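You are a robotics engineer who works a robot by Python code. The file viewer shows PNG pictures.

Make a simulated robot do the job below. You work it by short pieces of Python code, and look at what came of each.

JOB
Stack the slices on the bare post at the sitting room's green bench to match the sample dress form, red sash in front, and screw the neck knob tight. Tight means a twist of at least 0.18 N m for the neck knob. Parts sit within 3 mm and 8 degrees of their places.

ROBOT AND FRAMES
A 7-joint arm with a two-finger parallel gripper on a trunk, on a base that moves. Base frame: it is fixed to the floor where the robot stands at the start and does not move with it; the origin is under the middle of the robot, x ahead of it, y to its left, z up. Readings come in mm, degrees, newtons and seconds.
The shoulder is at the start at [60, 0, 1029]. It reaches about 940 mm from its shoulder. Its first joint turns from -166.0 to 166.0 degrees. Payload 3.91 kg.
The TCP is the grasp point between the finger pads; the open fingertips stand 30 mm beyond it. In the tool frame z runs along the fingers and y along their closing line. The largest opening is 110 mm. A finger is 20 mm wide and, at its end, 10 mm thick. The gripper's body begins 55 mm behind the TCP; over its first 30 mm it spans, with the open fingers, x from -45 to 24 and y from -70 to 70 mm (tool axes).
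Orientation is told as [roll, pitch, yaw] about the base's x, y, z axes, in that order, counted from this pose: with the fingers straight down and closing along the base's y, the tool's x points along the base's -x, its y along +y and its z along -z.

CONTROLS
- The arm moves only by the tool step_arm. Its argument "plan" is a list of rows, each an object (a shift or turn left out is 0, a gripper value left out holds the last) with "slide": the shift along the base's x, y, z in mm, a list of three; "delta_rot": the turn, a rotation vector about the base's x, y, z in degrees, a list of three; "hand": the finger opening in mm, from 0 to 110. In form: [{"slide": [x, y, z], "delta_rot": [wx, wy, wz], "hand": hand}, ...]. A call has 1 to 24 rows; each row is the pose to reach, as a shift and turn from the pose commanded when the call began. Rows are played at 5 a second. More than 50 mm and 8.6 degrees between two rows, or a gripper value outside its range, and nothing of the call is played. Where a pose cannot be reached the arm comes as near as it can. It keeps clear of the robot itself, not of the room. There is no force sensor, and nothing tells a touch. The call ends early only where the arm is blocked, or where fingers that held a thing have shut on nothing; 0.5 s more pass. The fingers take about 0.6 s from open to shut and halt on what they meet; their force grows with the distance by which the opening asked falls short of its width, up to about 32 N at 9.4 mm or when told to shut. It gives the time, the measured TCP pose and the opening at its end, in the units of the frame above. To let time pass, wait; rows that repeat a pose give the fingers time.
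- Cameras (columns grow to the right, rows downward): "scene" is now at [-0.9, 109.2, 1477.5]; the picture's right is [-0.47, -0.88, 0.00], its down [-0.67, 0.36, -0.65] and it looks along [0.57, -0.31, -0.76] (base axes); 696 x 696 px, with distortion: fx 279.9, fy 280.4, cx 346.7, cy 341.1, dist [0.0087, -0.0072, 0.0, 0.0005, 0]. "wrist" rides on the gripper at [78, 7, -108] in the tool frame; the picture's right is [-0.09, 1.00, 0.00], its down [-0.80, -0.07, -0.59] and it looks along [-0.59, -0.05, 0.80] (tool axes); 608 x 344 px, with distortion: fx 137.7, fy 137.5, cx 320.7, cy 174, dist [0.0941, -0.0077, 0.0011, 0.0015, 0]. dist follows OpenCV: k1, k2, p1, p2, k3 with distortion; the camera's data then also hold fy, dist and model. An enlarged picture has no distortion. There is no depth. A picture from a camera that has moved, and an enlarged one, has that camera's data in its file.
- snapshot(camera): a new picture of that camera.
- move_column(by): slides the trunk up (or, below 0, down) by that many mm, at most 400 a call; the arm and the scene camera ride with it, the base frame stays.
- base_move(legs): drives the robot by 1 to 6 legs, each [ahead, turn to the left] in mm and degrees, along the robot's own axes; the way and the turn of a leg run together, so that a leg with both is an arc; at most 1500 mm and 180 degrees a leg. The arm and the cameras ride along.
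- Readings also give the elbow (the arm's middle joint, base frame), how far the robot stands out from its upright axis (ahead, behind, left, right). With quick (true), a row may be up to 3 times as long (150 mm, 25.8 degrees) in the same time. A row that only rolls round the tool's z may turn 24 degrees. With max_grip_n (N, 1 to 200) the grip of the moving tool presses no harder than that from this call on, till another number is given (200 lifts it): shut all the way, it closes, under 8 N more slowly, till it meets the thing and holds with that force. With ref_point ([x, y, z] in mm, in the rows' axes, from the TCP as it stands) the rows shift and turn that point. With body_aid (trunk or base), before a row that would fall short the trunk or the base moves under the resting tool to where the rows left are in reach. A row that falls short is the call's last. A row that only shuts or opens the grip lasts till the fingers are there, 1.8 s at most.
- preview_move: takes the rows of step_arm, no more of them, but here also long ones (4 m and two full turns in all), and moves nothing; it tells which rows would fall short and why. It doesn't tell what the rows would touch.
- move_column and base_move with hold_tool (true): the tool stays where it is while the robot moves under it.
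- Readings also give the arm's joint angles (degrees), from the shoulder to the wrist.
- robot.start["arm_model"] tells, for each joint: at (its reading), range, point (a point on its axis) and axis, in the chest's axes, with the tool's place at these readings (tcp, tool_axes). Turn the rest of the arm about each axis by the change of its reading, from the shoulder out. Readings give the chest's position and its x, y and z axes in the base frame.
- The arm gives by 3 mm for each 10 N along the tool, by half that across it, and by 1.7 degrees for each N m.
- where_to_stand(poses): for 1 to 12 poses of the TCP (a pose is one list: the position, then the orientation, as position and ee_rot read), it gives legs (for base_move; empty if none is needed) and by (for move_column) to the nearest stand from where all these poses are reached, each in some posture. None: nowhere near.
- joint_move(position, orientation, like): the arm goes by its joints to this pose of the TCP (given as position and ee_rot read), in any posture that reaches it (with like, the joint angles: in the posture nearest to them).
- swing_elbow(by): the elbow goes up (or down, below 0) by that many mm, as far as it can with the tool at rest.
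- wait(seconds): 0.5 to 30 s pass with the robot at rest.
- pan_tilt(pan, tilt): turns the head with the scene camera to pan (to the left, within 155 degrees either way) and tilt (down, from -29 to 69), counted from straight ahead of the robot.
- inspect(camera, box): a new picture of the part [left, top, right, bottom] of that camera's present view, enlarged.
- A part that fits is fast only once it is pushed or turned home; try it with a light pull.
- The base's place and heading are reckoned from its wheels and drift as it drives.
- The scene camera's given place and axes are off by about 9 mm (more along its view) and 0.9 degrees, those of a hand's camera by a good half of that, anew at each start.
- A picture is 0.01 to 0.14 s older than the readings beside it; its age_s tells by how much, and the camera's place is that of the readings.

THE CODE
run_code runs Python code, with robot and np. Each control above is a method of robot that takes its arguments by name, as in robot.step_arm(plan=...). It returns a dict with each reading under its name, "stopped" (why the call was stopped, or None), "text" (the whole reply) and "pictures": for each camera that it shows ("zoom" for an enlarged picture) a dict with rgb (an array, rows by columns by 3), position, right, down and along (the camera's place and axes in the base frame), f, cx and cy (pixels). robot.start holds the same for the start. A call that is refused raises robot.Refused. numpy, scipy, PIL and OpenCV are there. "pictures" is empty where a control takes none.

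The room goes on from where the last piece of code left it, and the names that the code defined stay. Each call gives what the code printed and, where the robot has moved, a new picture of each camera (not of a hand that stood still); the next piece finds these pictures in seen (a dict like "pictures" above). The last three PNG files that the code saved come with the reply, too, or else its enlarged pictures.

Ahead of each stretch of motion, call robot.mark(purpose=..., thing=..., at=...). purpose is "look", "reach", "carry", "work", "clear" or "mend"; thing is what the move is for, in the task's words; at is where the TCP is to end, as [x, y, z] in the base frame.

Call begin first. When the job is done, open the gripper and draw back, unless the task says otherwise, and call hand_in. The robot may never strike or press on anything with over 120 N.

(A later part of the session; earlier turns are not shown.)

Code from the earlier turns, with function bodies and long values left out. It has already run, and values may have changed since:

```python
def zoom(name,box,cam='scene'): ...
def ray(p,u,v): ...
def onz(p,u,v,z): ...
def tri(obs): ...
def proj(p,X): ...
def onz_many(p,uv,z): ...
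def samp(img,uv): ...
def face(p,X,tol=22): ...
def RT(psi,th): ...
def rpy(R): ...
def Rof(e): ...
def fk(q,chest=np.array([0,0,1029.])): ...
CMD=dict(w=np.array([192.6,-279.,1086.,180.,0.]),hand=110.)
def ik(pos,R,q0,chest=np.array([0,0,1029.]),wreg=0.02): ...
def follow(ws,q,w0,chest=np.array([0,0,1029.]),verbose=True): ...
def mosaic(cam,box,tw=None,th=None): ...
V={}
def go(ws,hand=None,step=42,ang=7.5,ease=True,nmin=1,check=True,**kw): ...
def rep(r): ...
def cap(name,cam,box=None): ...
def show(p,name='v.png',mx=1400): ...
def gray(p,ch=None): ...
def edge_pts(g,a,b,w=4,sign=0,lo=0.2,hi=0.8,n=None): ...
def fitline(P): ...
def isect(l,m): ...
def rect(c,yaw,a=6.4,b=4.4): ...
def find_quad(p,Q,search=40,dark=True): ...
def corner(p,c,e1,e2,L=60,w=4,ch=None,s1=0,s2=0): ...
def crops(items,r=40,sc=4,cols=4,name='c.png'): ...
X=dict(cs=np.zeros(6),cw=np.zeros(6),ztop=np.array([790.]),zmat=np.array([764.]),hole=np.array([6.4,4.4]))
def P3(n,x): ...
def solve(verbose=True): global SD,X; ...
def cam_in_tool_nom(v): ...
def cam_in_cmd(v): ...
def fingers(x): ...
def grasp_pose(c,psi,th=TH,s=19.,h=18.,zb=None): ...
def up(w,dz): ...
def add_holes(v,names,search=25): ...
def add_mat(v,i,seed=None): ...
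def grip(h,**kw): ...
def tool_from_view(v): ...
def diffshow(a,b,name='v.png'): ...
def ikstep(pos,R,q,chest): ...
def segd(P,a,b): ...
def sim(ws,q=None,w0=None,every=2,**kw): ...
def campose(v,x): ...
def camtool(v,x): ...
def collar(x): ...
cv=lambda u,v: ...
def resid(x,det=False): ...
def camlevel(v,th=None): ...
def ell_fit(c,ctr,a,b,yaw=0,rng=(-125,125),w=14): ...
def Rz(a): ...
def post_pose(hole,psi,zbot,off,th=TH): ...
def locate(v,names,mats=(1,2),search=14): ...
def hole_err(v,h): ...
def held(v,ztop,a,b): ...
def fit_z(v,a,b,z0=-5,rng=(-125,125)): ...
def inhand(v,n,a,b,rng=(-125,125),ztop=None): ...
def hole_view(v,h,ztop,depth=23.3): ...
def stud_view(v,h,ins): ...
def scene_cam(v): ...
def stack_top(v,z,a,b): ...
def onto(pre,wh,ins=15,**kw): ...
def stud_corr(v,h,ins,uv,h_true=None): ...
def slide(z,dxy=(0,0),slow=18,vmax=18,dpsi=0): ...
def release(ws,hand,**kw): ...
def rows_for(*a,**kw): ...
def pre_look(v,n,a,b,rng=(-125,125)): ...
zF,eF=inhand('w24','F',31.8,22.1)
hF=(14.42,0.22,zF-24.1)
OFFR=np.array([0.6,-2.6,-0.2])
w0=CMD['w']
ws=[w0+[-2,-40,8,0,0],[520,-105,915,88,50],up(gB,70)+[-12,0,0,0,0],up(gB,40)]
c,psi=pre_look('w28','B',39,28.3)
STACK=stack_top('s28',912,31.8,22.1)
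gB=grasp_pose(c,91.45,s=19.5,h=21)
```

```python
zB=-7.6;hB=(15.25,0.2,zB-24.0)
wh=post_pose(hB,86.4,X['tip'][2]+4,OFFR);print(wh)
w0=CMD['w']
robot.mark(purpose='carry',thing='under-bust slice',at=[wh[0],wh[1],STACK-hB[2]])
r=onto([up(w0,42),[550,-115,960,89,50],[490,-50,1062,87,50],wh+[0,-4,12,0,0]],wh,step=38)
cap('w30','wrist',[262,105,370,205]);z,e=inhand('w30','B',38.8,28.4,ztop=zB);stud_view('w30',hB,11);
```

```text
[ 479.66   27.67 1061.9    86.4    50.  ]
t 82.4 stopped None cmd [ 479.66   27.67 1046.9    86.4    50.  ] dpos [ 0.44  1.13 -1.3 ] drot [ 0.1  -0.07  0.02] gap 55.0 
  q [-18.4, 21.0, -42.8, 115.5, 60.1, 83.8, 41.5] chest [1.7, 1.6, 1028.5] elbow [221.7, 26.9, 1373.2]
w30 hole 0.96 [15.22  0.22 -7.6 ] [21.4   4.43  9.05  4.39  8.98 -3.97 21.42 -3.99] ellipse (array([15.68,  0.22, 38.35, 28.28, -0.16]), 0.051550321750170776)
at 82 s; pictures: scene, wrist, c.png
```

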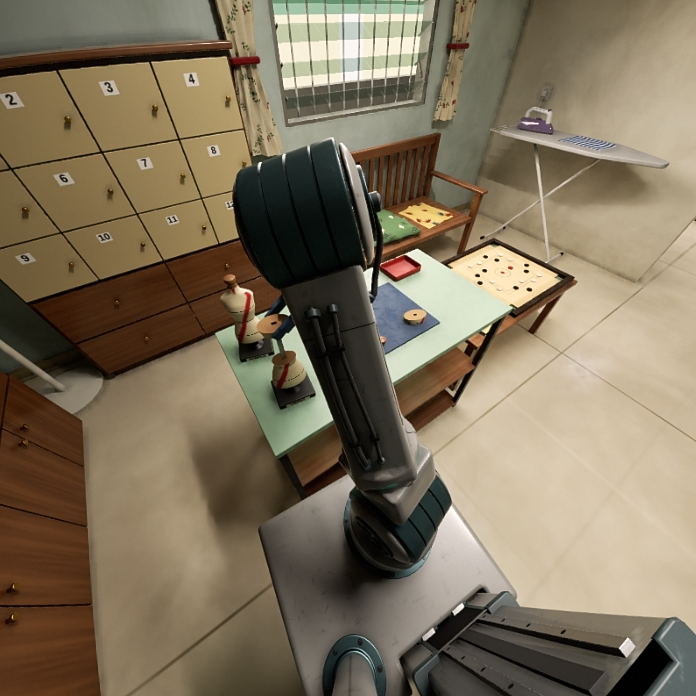

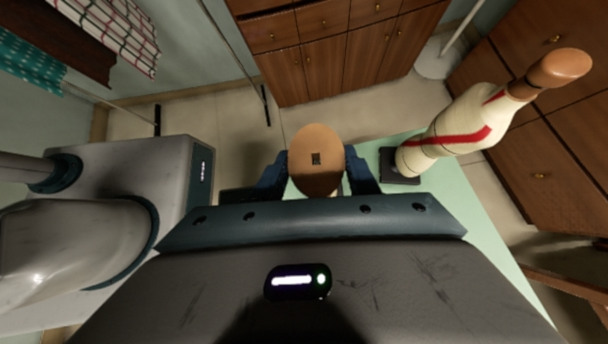

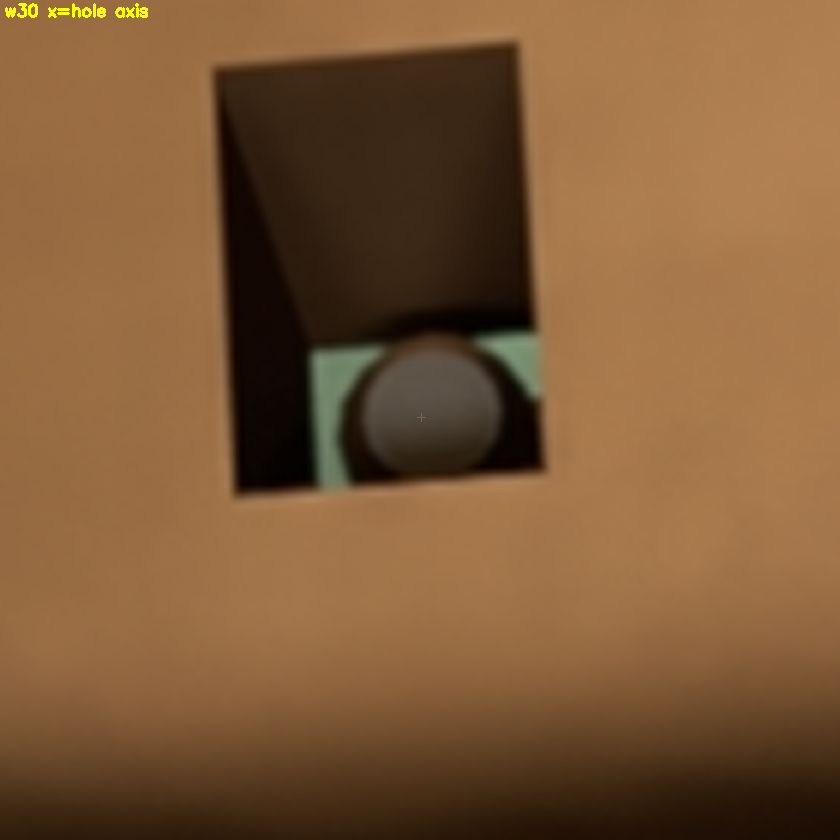

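```python
d,q=stud_corr('w30',hB,11,(432,413))
r=slide(STACK-hB[2]-0.8,d)
cap('w31','wrist',[262,105,370,205]);fit_z('w31',38.8,28.3,zB,rng=(-100,100))
cap('s31','scene',[210,265,326,415]);stack_top('s31',936,38.8,28.4)
gH=grasp_pose(X['H'],X['H'][3]+180,s=20,h=19);print(gH)
w0=CMD['w'];wr=[w0+[-2,-40,8,0,0],[483,-80,955,103,48]]
ws=[[510,-270,930,190,38],up(gH,75)+[-5,18,0,-12,0],up(gH,45)]
q=sim(wr);q=sim(ws,q=q,w0=wr[-1],ang=8.2,every=3);q=sim([gH],q=q,w0=ws[-1])
```

```text
correction [0.33 0.09]
t 84.4 stopped None cmd [479.99  27.76 942.8   86.4   50.  ] dpos [-0.79  1.14  3.  ] drot [ 0.3  -0.02 -0.2 ] gap 55.0 
  q [-14.2, 33.2, -39.0, 119.8, 68.0, 80.1, 26.9] chest [1.3, 1.5, 1028.5] elbow [290.2, 37.0, 1332.6]
top z rel TCP -7.87 [15.9   0.18 38.22 28.3   0.1 ] 0.0496823907305357
match 0.92 shift 0.3 0.5
stack top 936.4
s.png scale 0.9658246656760773 (1346, 1041, 3)
[ 541.75 -435.4   796.7   260.03   50.  ]
rows 5
[479.  10. 947.  86.  50.] q [-12.  33. -40. 119.  66.  82.  26.] elb [ 295.   28. 1330.] fore/hand post [185, 29] samp [321, 223]
[480. -57. 954.  93.  49.] q [ -5.  38. -41. 110.  58.  90.  22.] elb [ 317.   -1. 1312.] fore/hand post [229, 95] samp [355, 253]
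[483. -80. 955. 103.  48.] q [ -3.  41. -40. 103.  51.  95.  17.] elb [ 332.  -10. 1297.] fore/hand post [233, 119] samp [350, 264]
rows 21
[484. -88. 955. 107.  47.] q [ -2.  42. -40. 101.  48.  95.  15.] elb [ 336.  -12. 1293.] fore/hand post [233, 126] samp [347, 268]
[ 490. -136.  952.  130.   42.] q [ -0.  46. -39.  89.  34.  99.   1.] elb [ 357.  -22. 1270.] fore/hand post [230, 174] samp [330, 298]
[ 497. -187.  945.  154.   39.] q [  2.  50. -37.  80.  20.  98. -16.] elb [ 372.  -33. 1249.] fore/hand post [223, 226] samp [318, 330]
[ 505. -241.  936.  178.   38.] q [  4.  53. -35.  75.   8.  92. -35.] elb [ 381.  -41. 1234.] fore/hand post [217, 281] samp [311, 340]
[ 515. -300.  923.  202.   39.] q [  5.  54. -34.  74.  -4.  82. -53.] elb [ 386.  -48. 1224.] fore/hand post [212, 327] samp [310, 343]
[ 526. -363.  903.  225.   46.] q [  5.  58. -34.  75. -16.  68. -66.] elb [ 396.  -52. 1206.] fore/hand post [198, 334] samp [307, 351]
[ 537. -417.  872.  248.   50.] q [  5.  59. -36.  82. -28.  45. -73.] elb [ 400.  -51. 1196.] fore/hand post [189, 331] samp [314, 370]
[ 542. -435.  842.  260.   50.] q [  5.  61. -38.  87. -34.  30. -74.] elb [ 405.  -52. 1186.] fore/hand post [182, 331] samp [319, 386]
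rows 3
[ 542. -435.  830.  260.   50.] q [  5.  63. -38.  86. -33.  30. -73.] elb [ 409.  -53. 1177.] fore/hand post [177, 331] samp [316, 386]
[ 542. -435.  797.  260.   50.] q [  5.  67. -38.  85. -33.  28. -71.] elb [ 418.  -54. 1152.] fore/hand post [159, 331] samp [307, 386]
at 84 s; pictures: scene, wrist, s.png
```

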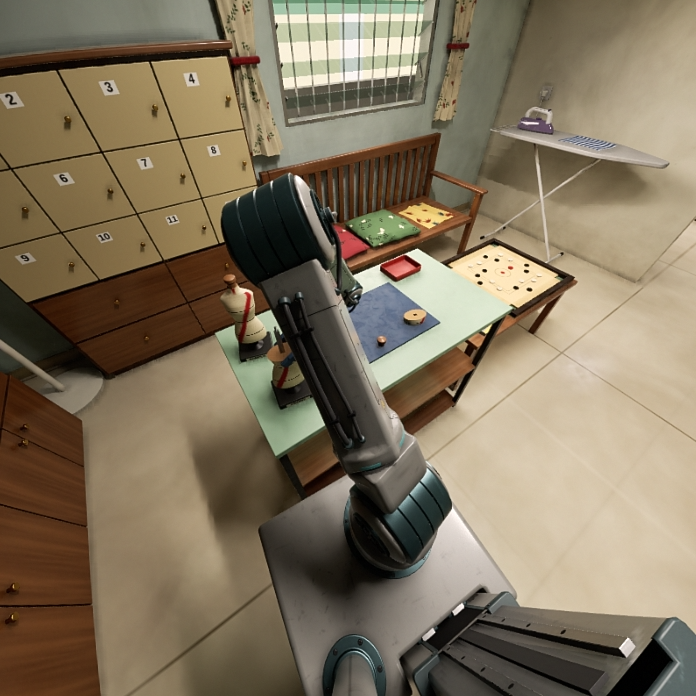

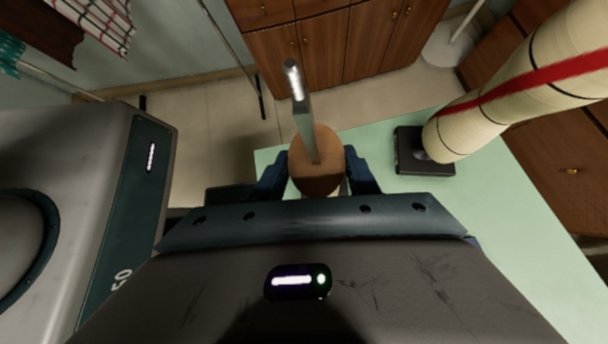

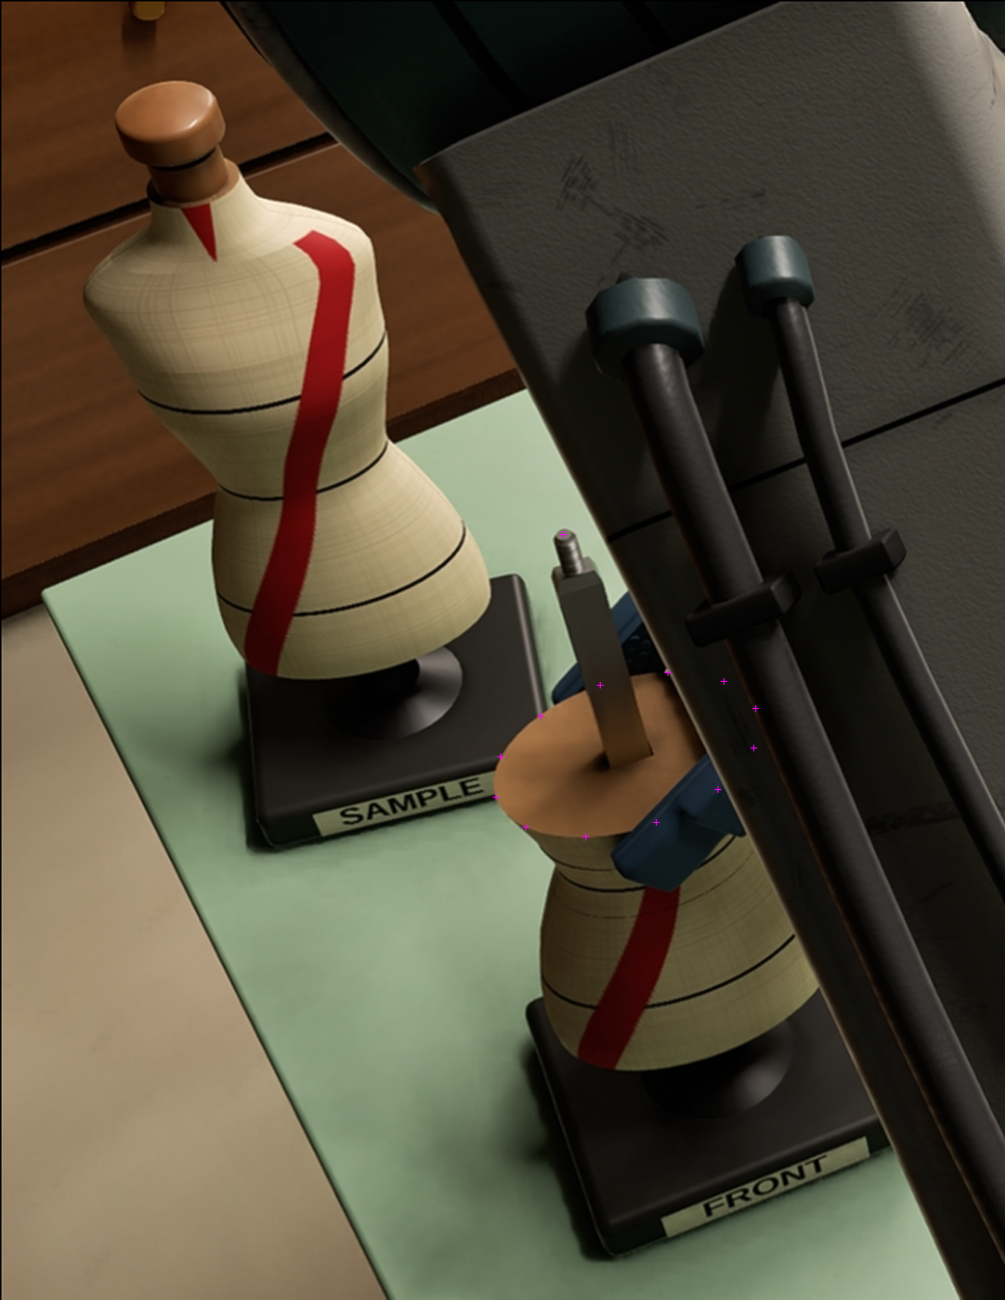

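```python
robot.mark(purpose='clear',thing='under-bust slice',at=wr[-1][:3])
r=release(wr,80)
robot.mark(purpose='reach',thing='bust slice',at=gH[:3].tolist())
r=go(ws,ang=8.2)
c,psi=pre_look('w32','H',42.5,25.5)
cap('s32','scene',[210,265,326,415]);STACK=stack_top('s32',936,38.8,28.4)
```

```text
t 86.3 stopped None cmd [483. -80. 955. 103.  48.] dpos [-0.2 -0.2  0.9] drot [-0.13  0.11 -0.15] gap 80.1 
  q [-3.3, 41.1, -41.1, 102.7, 51.4, 94.9, 17.4] chest [1.5, 1.5, 1028.3] elbow [330.0, -8.5, 1298.5]
t 91.0 stopped None cmd [ 541.75 -435.4   841.7   260.03   50.  ] dpos [0.55 0.3  0.8 ] drot [ 0.03  0.19 -0.26] gap 80.1 
  q [5.4, 61.1, -37.3, 86.2, -33.7, 30.8, -73.9] chest [0.5, 0.5, 1028.4] elbow [403.4, -55.1, 1186.6]
v.png scale 1 (593, 639, 3)
w32 hole 0.99 [ 13.92  -0.64 -49.88] [20.09  3.5   7.78  3.52  7.73 -4.8  20.07 -4.79] ellipse (array([13.82, -0.62, 42.18, 25.82, -0.03]), 0.027982823050277276)
centre (commanded frame) [ 538.75 -448.91] map [ 539.1  -450.49] psi 260.0045573689103
match 0.97 shift -0.4 -1.2
stack top 936.0
s.png scale 0.9658246656760773 (1346, 1041, 3)
at 91 s; pictures: scene, wrist, v.png, s.png
```

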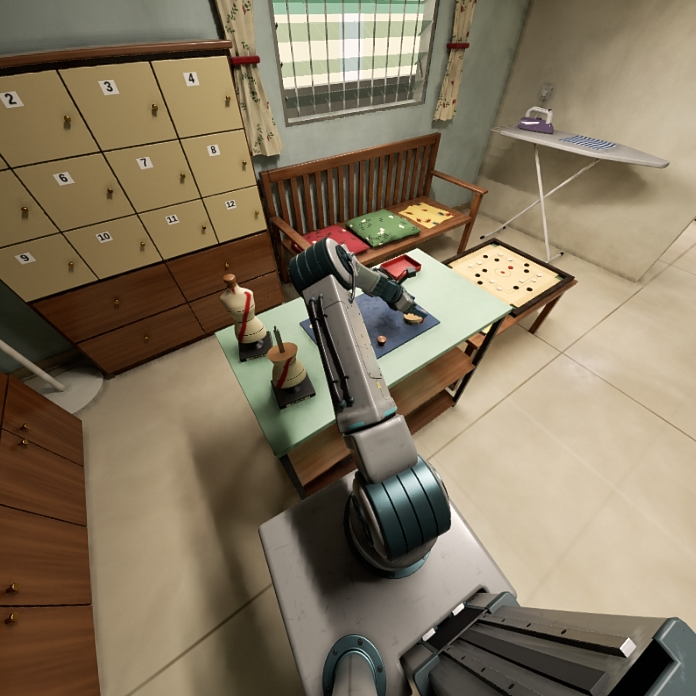

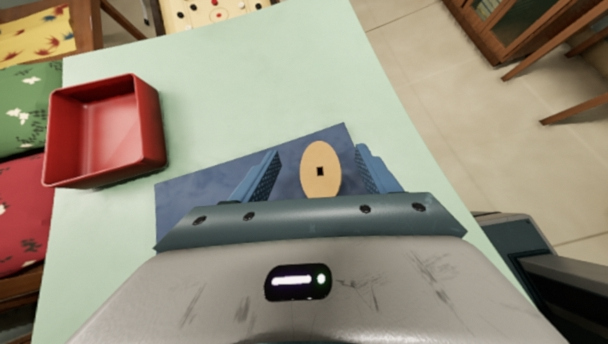

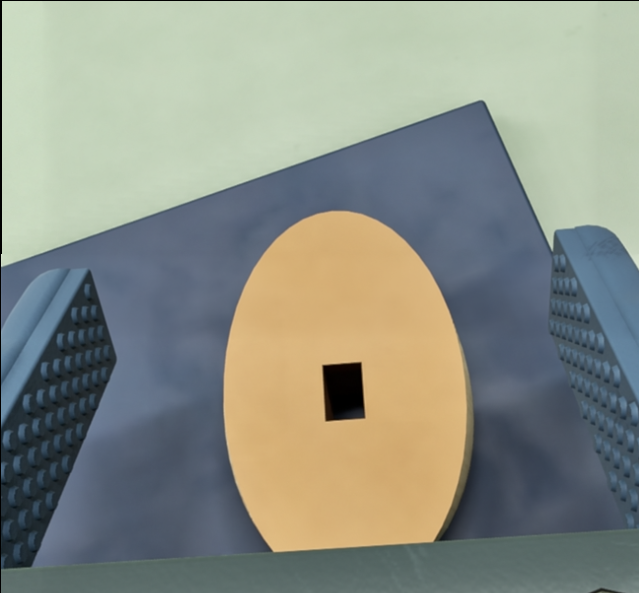

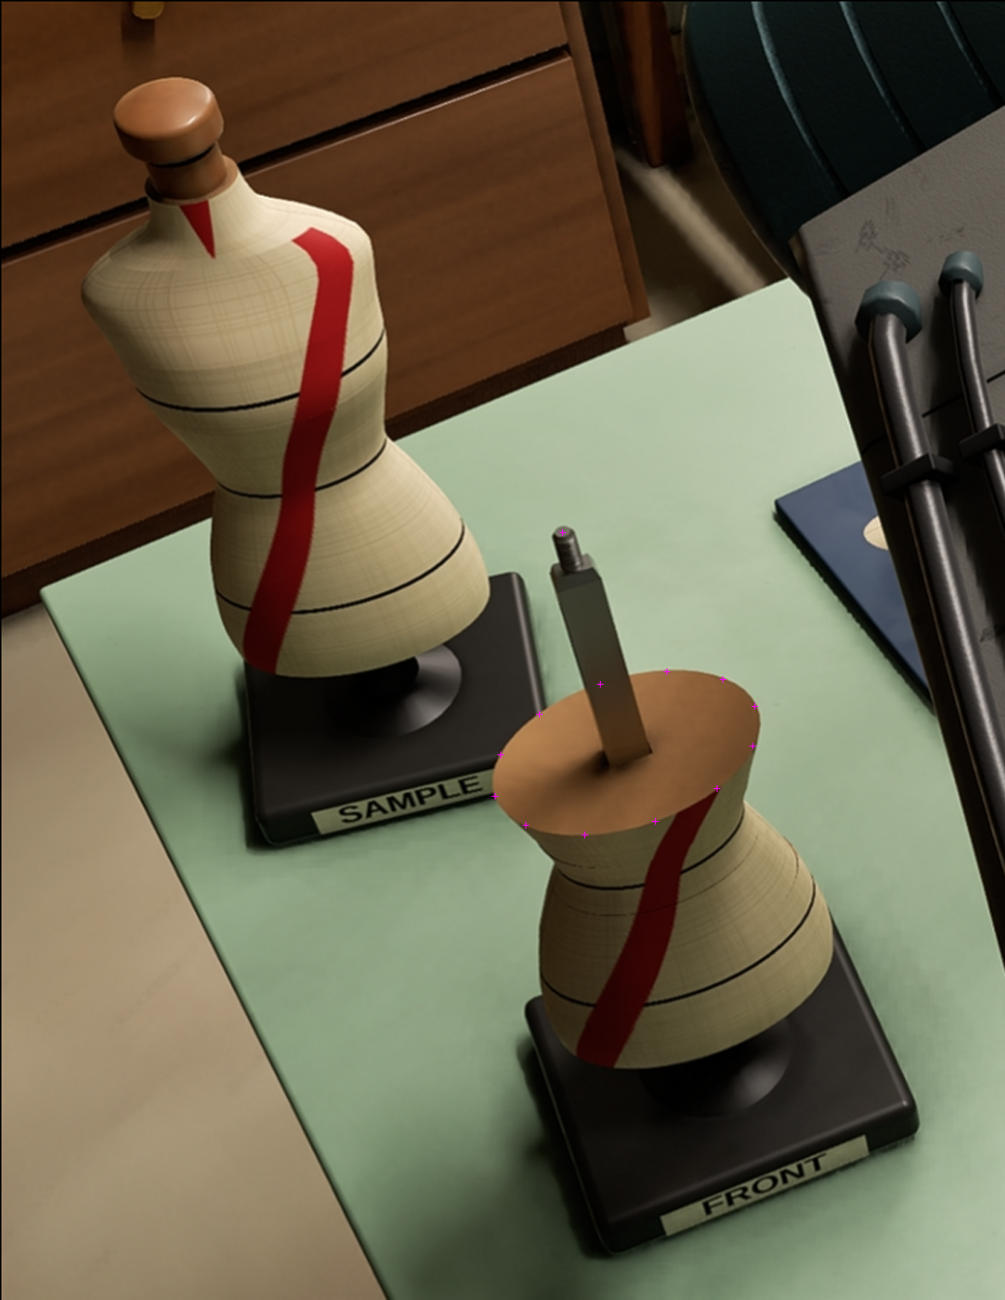

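```python
gH=grasp_pose(c,260.0,s=19.5,h=19);print(gH)
r=go([gH],step=25)
r=grip(0,max_grip_n=16)
cap('w33','wrist',[262,105,370,205]);show(V['w33'],mx=900);
zH,eH=inhand('w33','H',42.2,25.8)
hH=(eH[0],eH[1],zH-26.0)
OFFL=np.r_[X['tip'][:2]-(np.array([481.76,54.6])+(Rz(266.45)@np.array([14.25,.17,0]))[:2]),-0.4];print(OFFL)
wh=post_pose(hH,266.45-eH[4],X['tip'][2]+4,OFFL);print(wh)
w0=CMD['w'];pre=[up(w0,40),[520,-280,985,262,50],[491,-75,1078,265,50],wh+[0.5,-8,14,0,0]]
q=sim(pre+[wh])
```

```text
[ 541.35 -434.2   796.38  260.     50.  ]
t 91.9 stopped None cmd [ 541.35 -434.2   796.38  260.     50.  ] dpos [-0.45  0.4   0.72] drot [ 0.02  0.13 -0.35] gap 80.1 
  q [5.2, 66.4, -37.5, 85.1, -33.6, 28.4, -70.0] chest [0.7, 0.5, 1028.4] elbow [417.7, -53.6, 1150.9]
t 93.2 stopped None cmd [ 541.35 -434.2   796.38  260.     50.  ] dpos [-0.15  0.3   0.52] drot [ 0.01  0.06 -0.28] gap 55.8 
  q [5.2, 66.5, -37.4, 85.0, -33.6, 28.5, -70.0] chest [0.6, 0.5, 1028.4] elbow [418.3, -59.5, 1153.6]
v.png scale 1 (593, 639, 3)
w33 tool - cmd [ 0.44 -1.27 -1.32] [-0.01 -0.13 -0.02]  read - cmd [-0.15  0.3   0.52]
w33 hole 0.99 [14.8   0.17 -3.74] [20.94  4.35  8.66  4.31  8.69 -4.01 20.92 -3.96] ellipse (array([14.79,  0.15, 41.84, 25.62,  0.18]), 0.019549608809457105)
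[-0.03 -0.06 -0.4 ]
[ 481.86   55.14 1060.23  266.27   50.  ]
rows 17
[ 541. -434.  816.  260.   50.] q [  5.  64. -38.  86. -34.  29. -71.] elb [ 412.  -54. 1168.] fore/hand post [170, 330] samp [313, 385]
[ 538. -411.  889.  260.   50.] q [  2.  54. -38.  91. -35.  33. -75.] elb [ 386.  -33. 1226.] fore/hand post [197, 307] samp [322, 364]
[ 530. -351.  940.  261.   50.] q [ -7.  46. -41.  99. -36.  37. -74.] elb [ 353.   11. 1273.] fore/hand post [194, 249] samp [303, 313]
[ 521. -285.  982.  262.   50.] q [-17.  38. -43. 105. -38.  43. -72.] elb [ 313.   49. 1311.] fore/hand post [181, 198] samp [267, 267]
[ 511. -219. 1024.  263.   50.] q [-27.  30. -44. 108. -39.  51. -70.] elb [ 265.   73. 1343.] fore/hand post [169, 169] samp [240, 240]
[ 500. -150. 1061.  264.   50.] q [-36.  24. -44. 109. -39.  60. -67.] elb [ 220.   85. 1365.] fore/hand post [170, 148] samp [234, 234]
[ 491.  -74. 1078.  265.   50.] q [-45.  21. -42. 109. -38.  69. -63.] elb [ 193.   97. 1373.] fore/hand post [186, 110] samp [240, 225]
[ 485.    5. 1077.  266.   50.] q [-52.  22. -39. 106. -35.  76. -58.] elb [ 185.  120. 1369.] fore/hand post [217, 58] samp [256, 211]
[ 482.   55. 1060.  266.   50.] q [-55.  25. -36. 104. -31.  78. -55.] elb [ 190.  143. 1358.] fore/hand post [237, 34] samp [269, 206]
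at 93 s; pictures: scene, wrist, v.png
```

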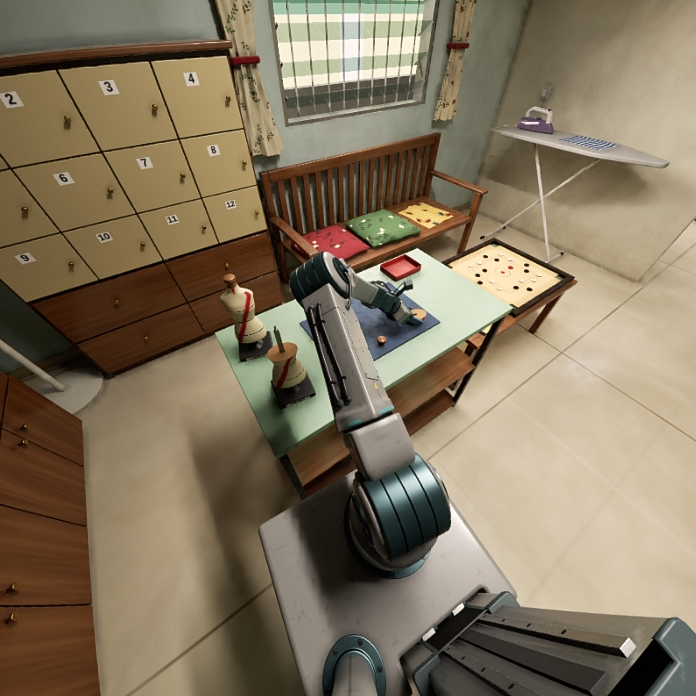

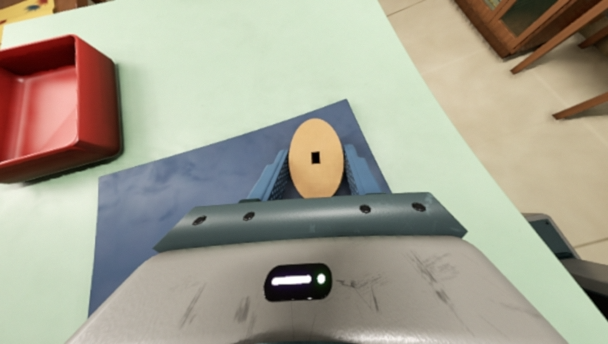

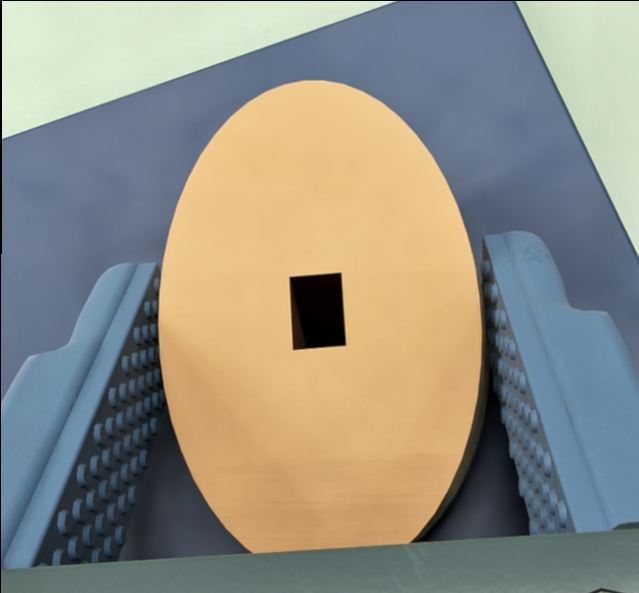

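```python
zH=-4.4;hH=(15.05,0.2,zH-26.0)
wh=post_pose(hH,266.3,X['tip'][2]+4,OFFL);pre[-1]=wh+[0.5,-8,14,0,0]
robot.mark(purpose='carry',thing='bust slice',at=[wh[0],wh[1],STACK-hH[2]])
r=onto(pre,wh,ins=15.5)
cap('w34','wrist',[225,25,420,205]);z,e=inhand('w34','H',42.2,25.8,ztop=zH);stud_view('w34',hH,11.8);
```

```text
t 97.7 stopped None cmd [ 481.82   55.4  1045.4   266.3    50.  ] dpos [0.58 0.2  1.4 ] drot [-0.19  0.2  -0.23] gap 55.8 
  q [-55.0, 27.2, -37.1, 105.1, -30.4, 76.4, -54.6] chest [0.2, -0.7, 1029.3] elbow [193.8, 151.5, 1353.2]
w34 hole 0.93 [14.99  0.22 -4.4 ] [21.21  4.41  8.9   4.4   8.64 -3.99 21.21 -3.94] ellipse (array([15.01,  0.21, 42.06, 25.71,  0.29]), 0.028300034603950655)
at 98 s; pictures: scene, wrist, c.png
```

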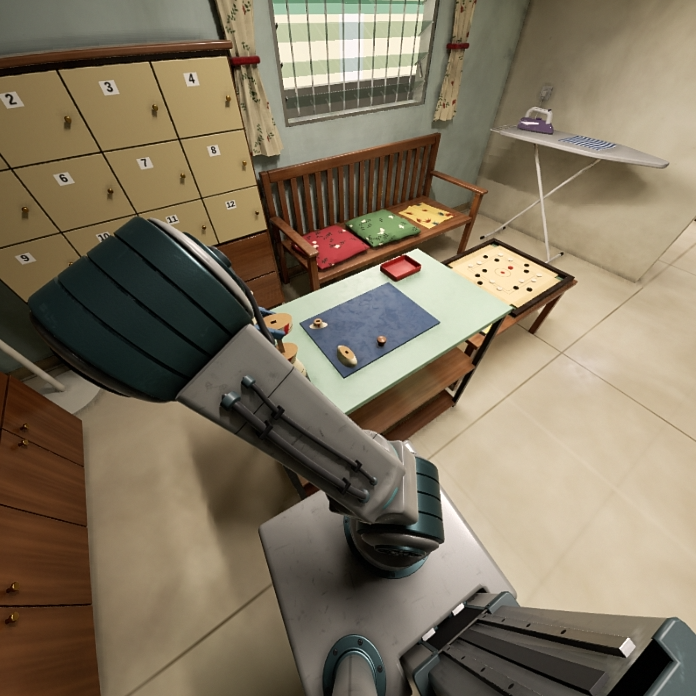

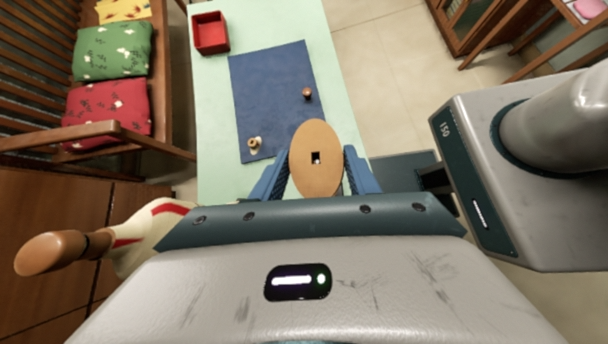

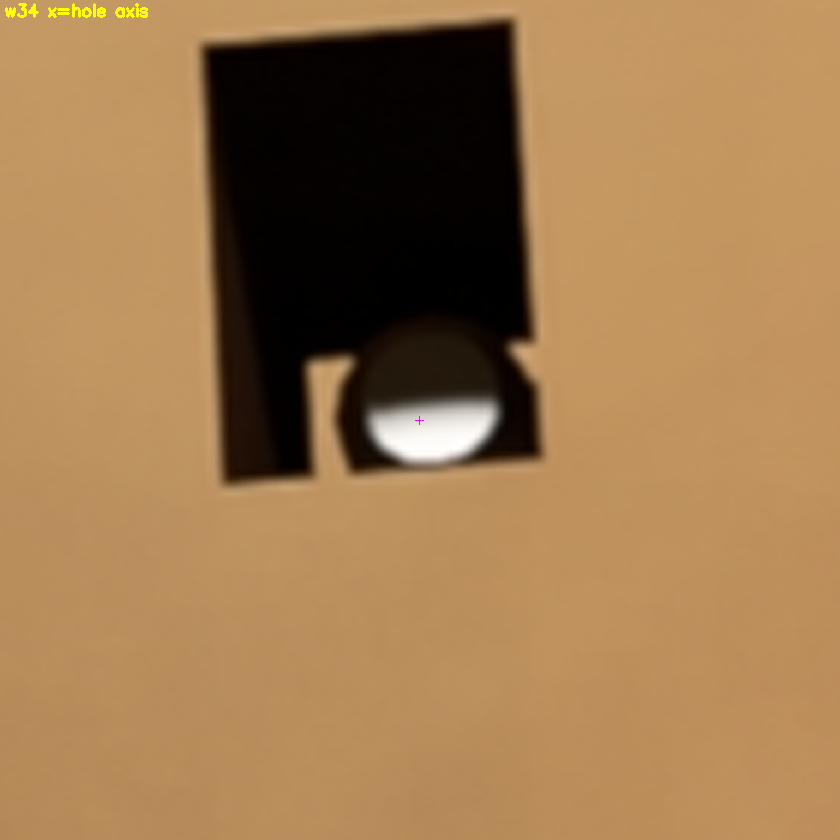

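```python
d,q=stud_corr('w34',hH,11.8,(432,398))
r=slide(STACK-hH[2]+0.3,d)
cap('w35','wrist',[225,25,420,205]);fit_z('w35',42.1,25.72,zH);show(V['w35'],mx=1000)
print(X['C'],P3('C',X),P3('A',X),X['zmat'])
gC=grasp_pose(X['C'],X['C'][3],th=30,s=13,h=24.0);print(gC)
w0=CMD['w'];ws=[w0+[0,3,55,0,0],[484,45,1070,262,49],[492,-65,1060,232,38],up(gC,150)+[-4,8,0,8,0],up(gC,48)]
q=sim(ws+[gC],every=1)
```

```text
correction [-0.46 -0.61]
t 99.7 stopped None cmd [481.36  54.79 966.7  266.3   50.  ] dpos [-1.06  1.01  1.6 ] drot [ 0.1  -0.01 -0.1 ] gap 55.8 
  q [-52.7, 34.5, -34.3, 109.0, -28.7, 67.1, -49.3] chest [0.2, -0.5, 1029.4] elbow [221.6, 182.8, 1322.8]
top z rel TCP -4.48 [15.06  0.22 42.11 25.72  0.28] 0.047313614742463386
v.png scale 0.8787346221441125 (1026, 1138, 3)
[ 503.32 -153.87    4.73  188.64] [ 503.32 -153.87  794.48] [ 682.45 -135.1   786.9 ] [764.84]
[ 509.75 -152.9   800.1   188.64   30.  ]
rows 17
[481.  57. 987. 266.  50.] q [-53.  33. -35. 108. -29.  69. -50.] elb [ 215.  172. 1333.] fore/hand post [196, 18] samp [242, 204]
[ 481.   58. 1027.  266.   50.] q [-54.  29. -36. 106. -30.  74. -53.] elb [ 201.  156. 1348.] fore/hand post [217, 18] samp [255, 204]
[ 483.   49. 1066.  263.   49.] q [-53.  26. -37. 103. -30.  80. -55.] elb [ 194.  141. 1358.] fore/hand post [236, 37] samp [262, 204]
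[ 486.   25. 1069.  256.   47.] q [-50.  26. -38. 101. -26.  81. -56.] elb [ 204.  133. 1357.] fore/hand post [225, 42] samp [242, 200]
[ 488.   -1. 1068.  250.   45.] q [-46.  27. -40. 100. -23.  82. -56.] elb [ 215.  124. 1356.] fore/hand post [214, 55] samp [223, 196]
[ 489.  -27. 1065.  243.   42.] q [-42.  27. -41.  99. -19.  82. -56.] elb [ 227.  114. 1353.] fore/hand post [208, 74] samp [213, 195]
[ 491.  -51. 1062.  236.   39.] q [-38.  28. -42.  97. -15.  82. -56.] elb [ 239.  105. 1350.] fore/hand post [208, 94] samp [209, 198]
[ 493.  -72. 1058.  230.   37.] q [-34.  30. -43.  95. -11.  83. -55.] elb [ 252.   97. 1345.] fore/hand post [211, 112] samp [211, 203]
[ 495.  -90. 1047.  223.   35.] q [-30.  32. -44.  94.  -7.  83. -53.] elb [ 268.   89. 1337.] fore/hand post [212, 127] samp [213, 208]
[ 498. -107. 1030.  216.   34.] q [-26.  34. -44.  93.  -3.  83. -52.] elb [ 285.   81. 1328.] fore/hand post [209, 141] samp [217, 214]
[ 501. -123. 1008.  209.   32.] q [-23.  37. -44.  92.   2.  82. -49.] elb [ 303.   72. 1315.] fore/hand post [203, 156] samp [222, 221]
[ 504. -137.  979.  202.   30.] q [-19.  41. -44.  92.   6.  80. -47.] elb [ 322.   63. 1300.] fore/hand post [194, 172] samp [228, 228]
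[ 506. -146.  940.  195.   30.] q [-16.  45. -43.  91.  11.  78. -44.] elb [ 345.   55. 1278.] fore/hand post [176, 185] samp [230, 231]
[ 508. -151.  900.  191.   30.] q [-14.  49. -42.  91.  14.  76. -41.] elb [ 364.   49. 1256.] fore/hand post [156, 191] samp [228, 232]
[ 510. -153.  860.  189.   30.] q [-12.  53. -40.  91.  17.  73. -40.] elb [ 380.   44. 1233.] fore/hand post [136, 193] samp [225, 236]
[ 510. -153.  820.  189.   30.] q [-11.  57. -39.  90.  19.  69. -40.] elb [ 394.   42. 1209.] fore/hand post [115, 194] samp [222, 237]
[ 510. -153.  800.  189.   30.] q [-11.  59. -38.  90.  20.  68. -40.] elb [ 401.   41. 1197.] fore/hand post [104, 194] samp [221, 237]
at 100 s; pictures: scene, wrist, v.png
```

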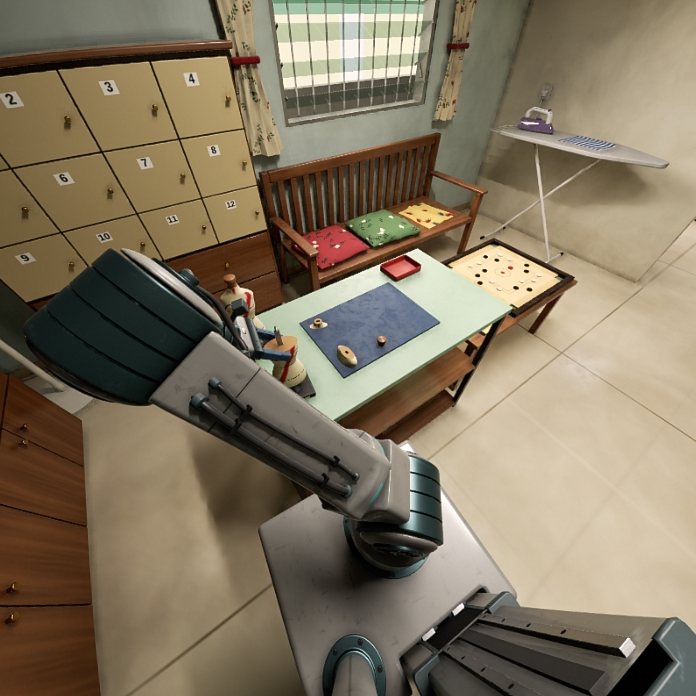

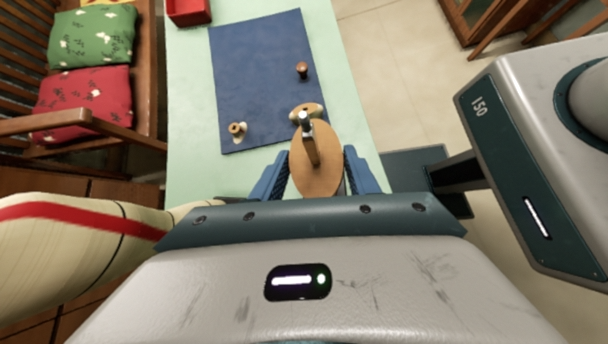

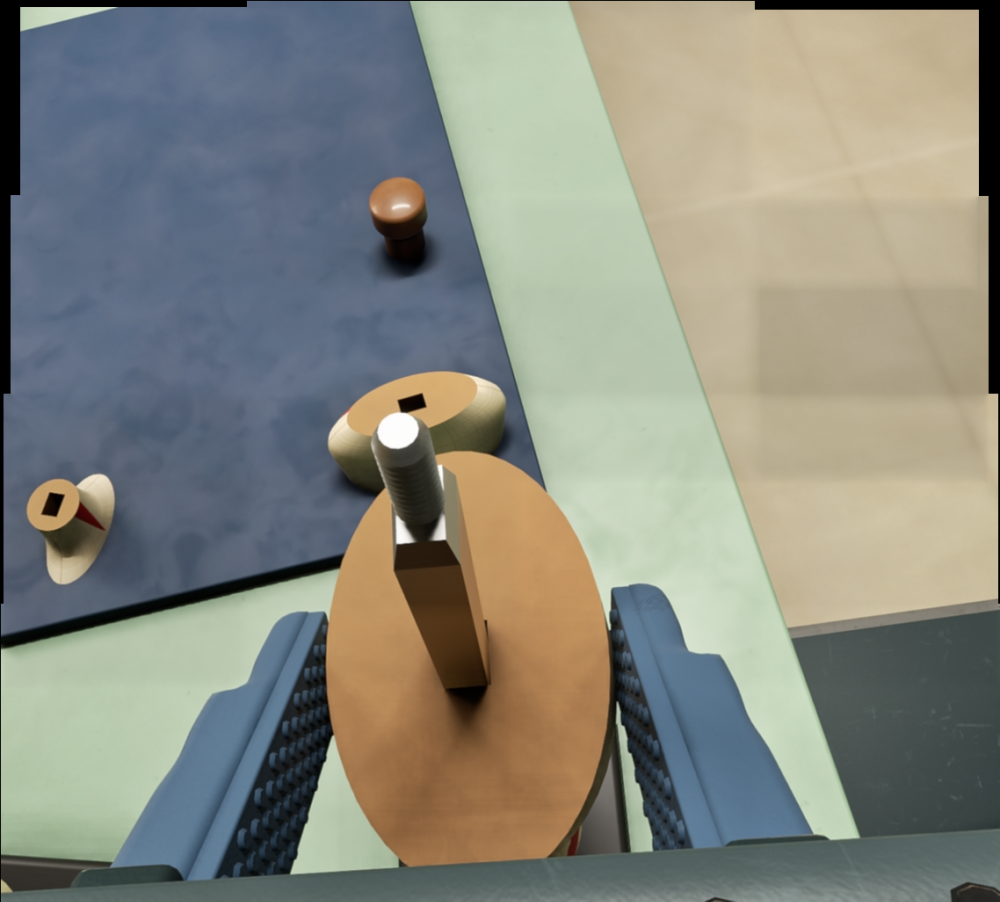

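```python
for th in [20,15,10]:
    t=np.radians(th);gC=np.r_[X['C'][:2]-(Rz(188.6)@[30*np.sin(t)-10*np.cos(t)+1.5,0,0])[:2],765.3+3.8+30*np.cos(t)+10*np.sin(t),188.6,th]
    ws=[w0+[0,3,55,0,0],[484,45,1075,262,47],[492,-65,1065,232,32],up(gC,150)+[-4,8,0,8,0],up(gC,48)]
    print(th,gC);q=sim(ws+[gC],every=8)
```

```text
20 [ 505.66 -153.52  800.71  188.6    20.  ]
rows 17
[481.  57. 987. 266.  50.] q [-53.  33. -35. 108. -29.  70. -50.] elb [ 215.  171. 1333.] fore/hand post [196, 18] samp [242, 204]
[ 494.  -88. 1053.  223.   29.] q [-30.  28. -43.  96.  -5.  79. -55.] elb [ 249.   77. 1352.] fore/hand post [226, 128] samp [241, 228]
[ 506. -154.  801.  189.   20.] q [-10.  54. -37.  98.  24.  56. -44.] elb [ 384.   36. 1229.] fore/hand post [122, 194] samp [245, 256]
15 [ 502.93 -153.93  800.67  188.6    15.  ]
rows 18
[481.  57. 986. 266.  50.] q [-53.  33. -35. 108. -29.  69. -50.] elb [ 216.  172. 1333.] fore/hand post [195, 18] samp [242, 204]
[ 493.  -81. 1058.  226.   29.] q [-31.  27. -43.  96.  -6.  80. -56.] elb [ 242.   79. 1356.] fore/hand post [227, 122] samp [241, 226]
[ 503. -154.  821.  189.   15.] q [-11.  49. -37. 103.  26.  52. -47.] elb [ 366.   33. 1255.] fore/hand post [140, 194] samp [260, 268]
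[ 503. -154.  801.  189.   15.] q [-10.  51. -36. 102.  27.  50. -47.] elb [ 375.   31. 1244.] fore/hand post [131, 194] samp [259, 268]
10 [ 500.22 -154.34  800.38  188.6    10.  ]
rows 18
[481.  57. 987. 266.  50.] q [-53.  33. -35. 108. -29.  69. -50.] elb [ 215.  172. 1333.] fore/hand post [196, 18] samp [242, 204]
[ 493.  -83. 1057.  225.   28.] q [-31.  27. -43.  97.  -5.  79. -56.] elb [ 241.   77. 1357.] fore/hand post [228, 124] samp [245, 229]
[ 500. -154.  821.  189.   10.] q [-10.  46. -36. 107.  29.  47. -50.] elb [ 356.   27. 1269.] fore/hand post [149, 194] samp [275, 281]
[ 500. -154.  800.  189.   10.] q [ -9.  49. -35. 106.  30.  45. -51.] elb [ 366.   24. 1257.] fore/hand post [140, 194] samp [274, 281]
at 100 s; pictures: none, as the robot has not moved
```

```python
def low_grasp(c,psi,th,clear=3.8,fwd=1.5):
    t=np.radians(th);return np.r_[np.array(c[:2])-(Rz(psi)@[30*np.sin(t)-10*np.cos(t)+fwd,0,0])[:2],765.3+clear+30*np.cos(t)+10*np.sin(t),psi,th]
gC=low_grasp(X['C'],188.6,15,fwd=2.5)
ws=[w0+[0,3,55,0,0],[484,45,1075,262,47],[492,-65,1065,232,32],up(gC,150)+[-4,8,0,8,0],up(gC,48)]
robot.mark(purpose='clear',thing='bust slice',at=[484,45,1075])
r=grip(76)
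robot.mark(purpose='reach',thing='shoulder slice',at=gC[:3].tolist())
r=go(ws)
cap('w36','wrist',[200,90,440,210]);show(V['w36'])
cap('s36','scene',[210,265,326,415]);show(V['s36'],'s.png')
```

```text
t 100.2 stopped None cmd [481.36  54.79 966.7  266.3   50.  ] dpos [-0.56  0.01  0.6 ] drot [-0.1   0.07 -0.08] gap 75.8 
  q [-52.7, 34.5, -34.4, 109.2, -28.7, 66.9, -49.2] chest [0.2, -0.6, 1029.3] elbow [220.6, 179.7, 1325.6]
t 103.9 stopped None cmd [ 503.92 -153.78  848.67  188.6    15.  ] dpos [0.28 0.18 0.53] drot [-0.32  0.15  0.28] gap 75.8 
  q [-12.1, 46.8, -39.5, 102.1, 24.6, 55.5, -46.4] chest [0.2, -0.7, 1029.8] elbow [355.5, 41.1, 1269.9]
v.png scale 1 (708, 1389, 3)
s.png scale 1 (897, 694, 3)
at 104 s; pictures: scene, wrist, v.png, s.png
```

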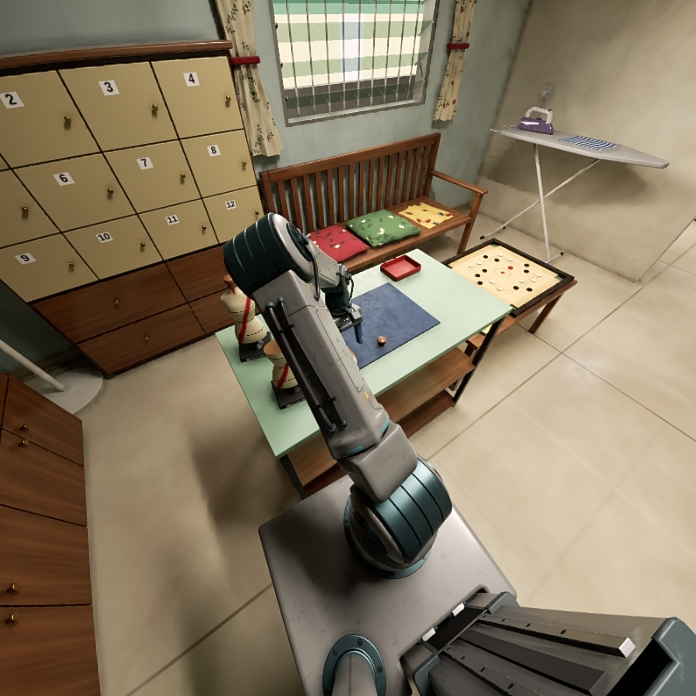

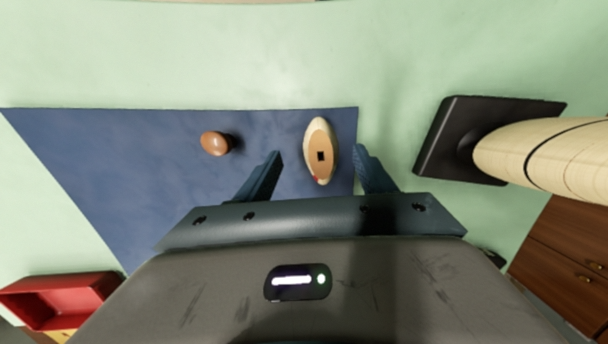

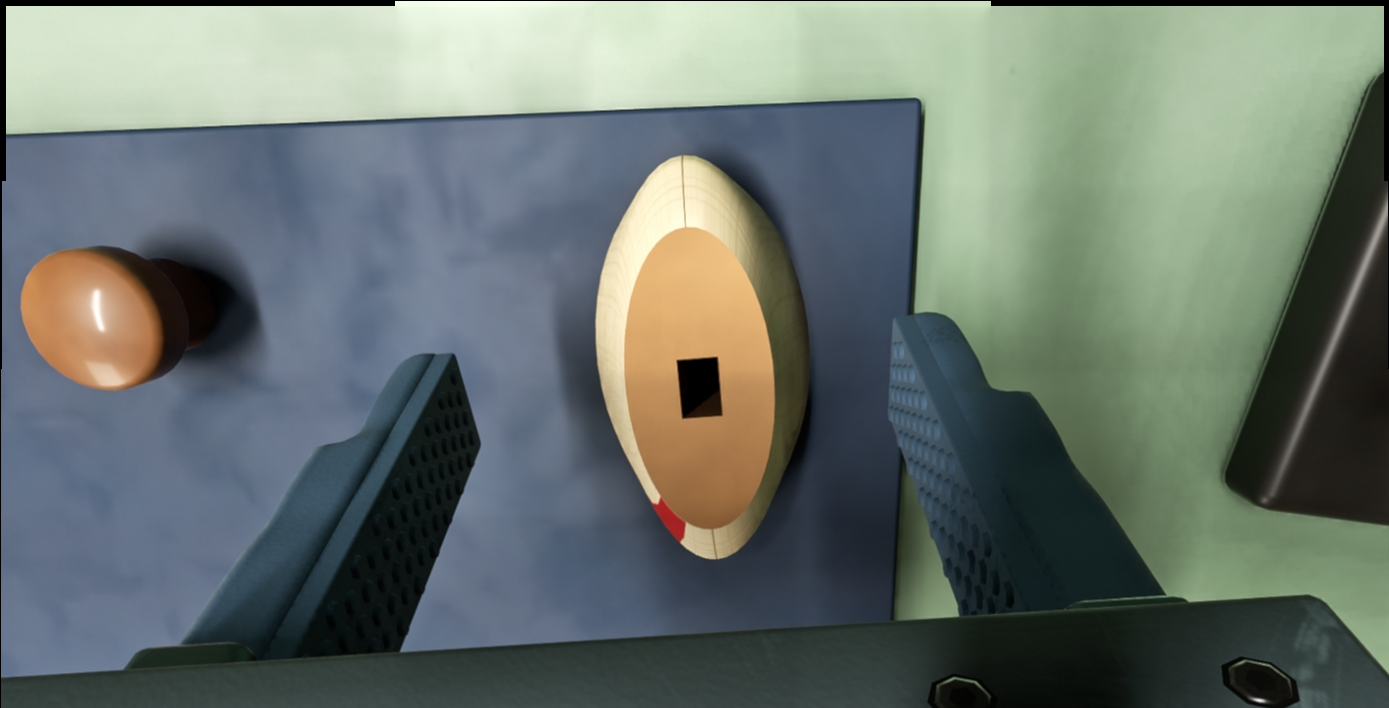

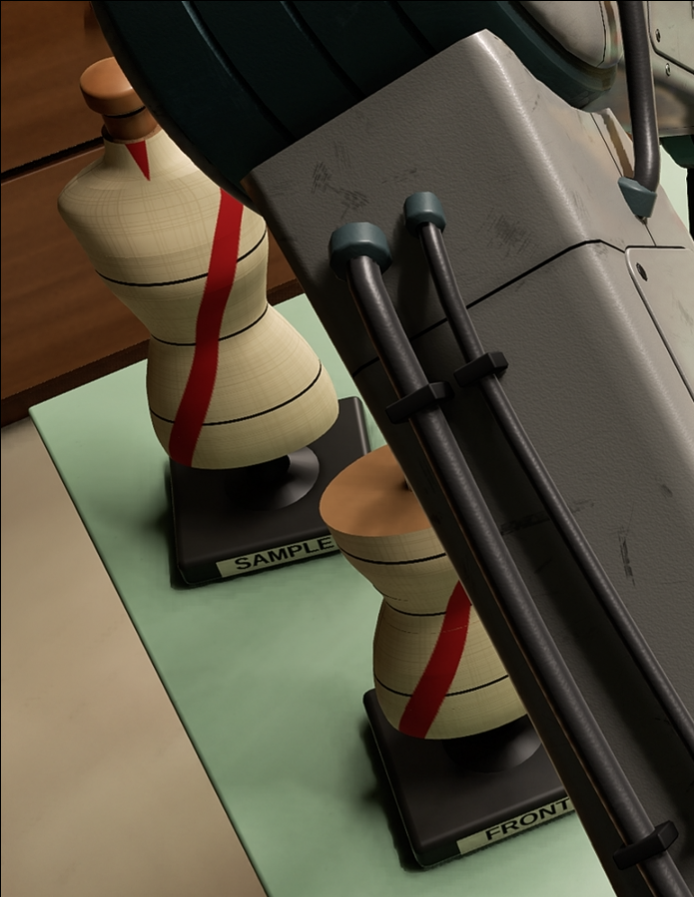

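```python
def inhand(v,n,a,b,rng=(-125,125),ztop=None,x0=14.5):
    if ztop is None:
        ztop=P3(n,X)[2]-(V[v]['cmd'][2]-0.6)
    c=camlevel(v);Q,sc=find_quad(V[v],proj(c,rect([x0,0,ztop],0,*X['hole'])),search=25);W=onz_many(c,Q,ztop)
    e=ell_fit(c,W.mean(0),a,b,rng=rng)
    print(v,'hole',round(sc,2),W.mean(0),'size',np.round([(W[0,0]+W[3,0]-W[1,0]-W[2,0])/2,(W[0,1]+W[1,1]-W[2,1]-W[3,1])/2],2),'ellipse',e);return ztop,e[0]
STACK=stack_top('s36',962,42.1,25.7)
z,e=inhand('w36','C',31.5,15.5,rng=(-179,181),x0=0.6)
c=CMD['w'][:2]+(Rz(CMD['w'][3])@np.r_[e[:2],0])[:2];print(c,X['C'],CMD['w'][3]+e[4])
assert np.linalg.norm(c-X['C'][:2])<4 and abs(e[4])<1.5
gC=low_grasp(c,CMD['w'][3]+e[4],15,fwd=2.5);print(gC)
r=go([gC],step=25)
r=grip(0,max_grip_n=16)
cap('w37','wrist',[262,100,370,205]);show(V['w37'],mx=900);
zC,eC=inhand('w37','C',31.5,15.5,rng=(-179,181),x0=0.6)
```

```text
match 0.73 shift 0.5 0.6
stack top 961.6
s.png scale 0.9658246656760773 (1346, 1041, 3)
w36 hole 0.98 [  0.78  -2.93 -53.58] size [12.55  8.48] ellipse (array([ 0.82, -3.  , 32.22, 15.58, -0.05]), 0.01257596814079925)
[ 502.66 -150.94] [ 503.32 -153.87    4.73  188.64] 188.54745750913082
[ 503.26 -150.85  800.67  188.55   15.  ]
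t 104.9 stopped None cmd [ 503.26 -150.85  800.67  188.55   15.  ] dpos [ 0.14 -0.15 -0.57] drot [-0.21  0.07  0.2 ] gap 75.8 
  q [-10.2, 51.3, -36.0, 102.3, 26.9, 50.5, -47.0] chest [0.3, -0.7, 1029.8] elbow [372.6, 36.5, 1242.6]
t 106.6 stopped None cmd [ 503.26 -150.85  800.67  188.55   15.  ] dpos [-0.46 -0.35  0.23] drot [-0.13  0.18 -0.02] gap 48.5 
  q [-10.1, 51.3, -36.0, 102.2, 26.9, 50.7, -46.7] chest [0.3, -0.8, 1029.8] elbow [372.6, 36.5, 1242.6]
v.png scale 1 (622, 639, 3)
w37 hole 0.96 [ 0.88  0.46 -5.58] size [12.59  8.5 ] ellipse (array([ 0.86,  0.44, 32.14, 15.57,  0.2 ]), 0.02665212468238955)
at 107 s; pictures: scene, wrist, s.png, v.png
```

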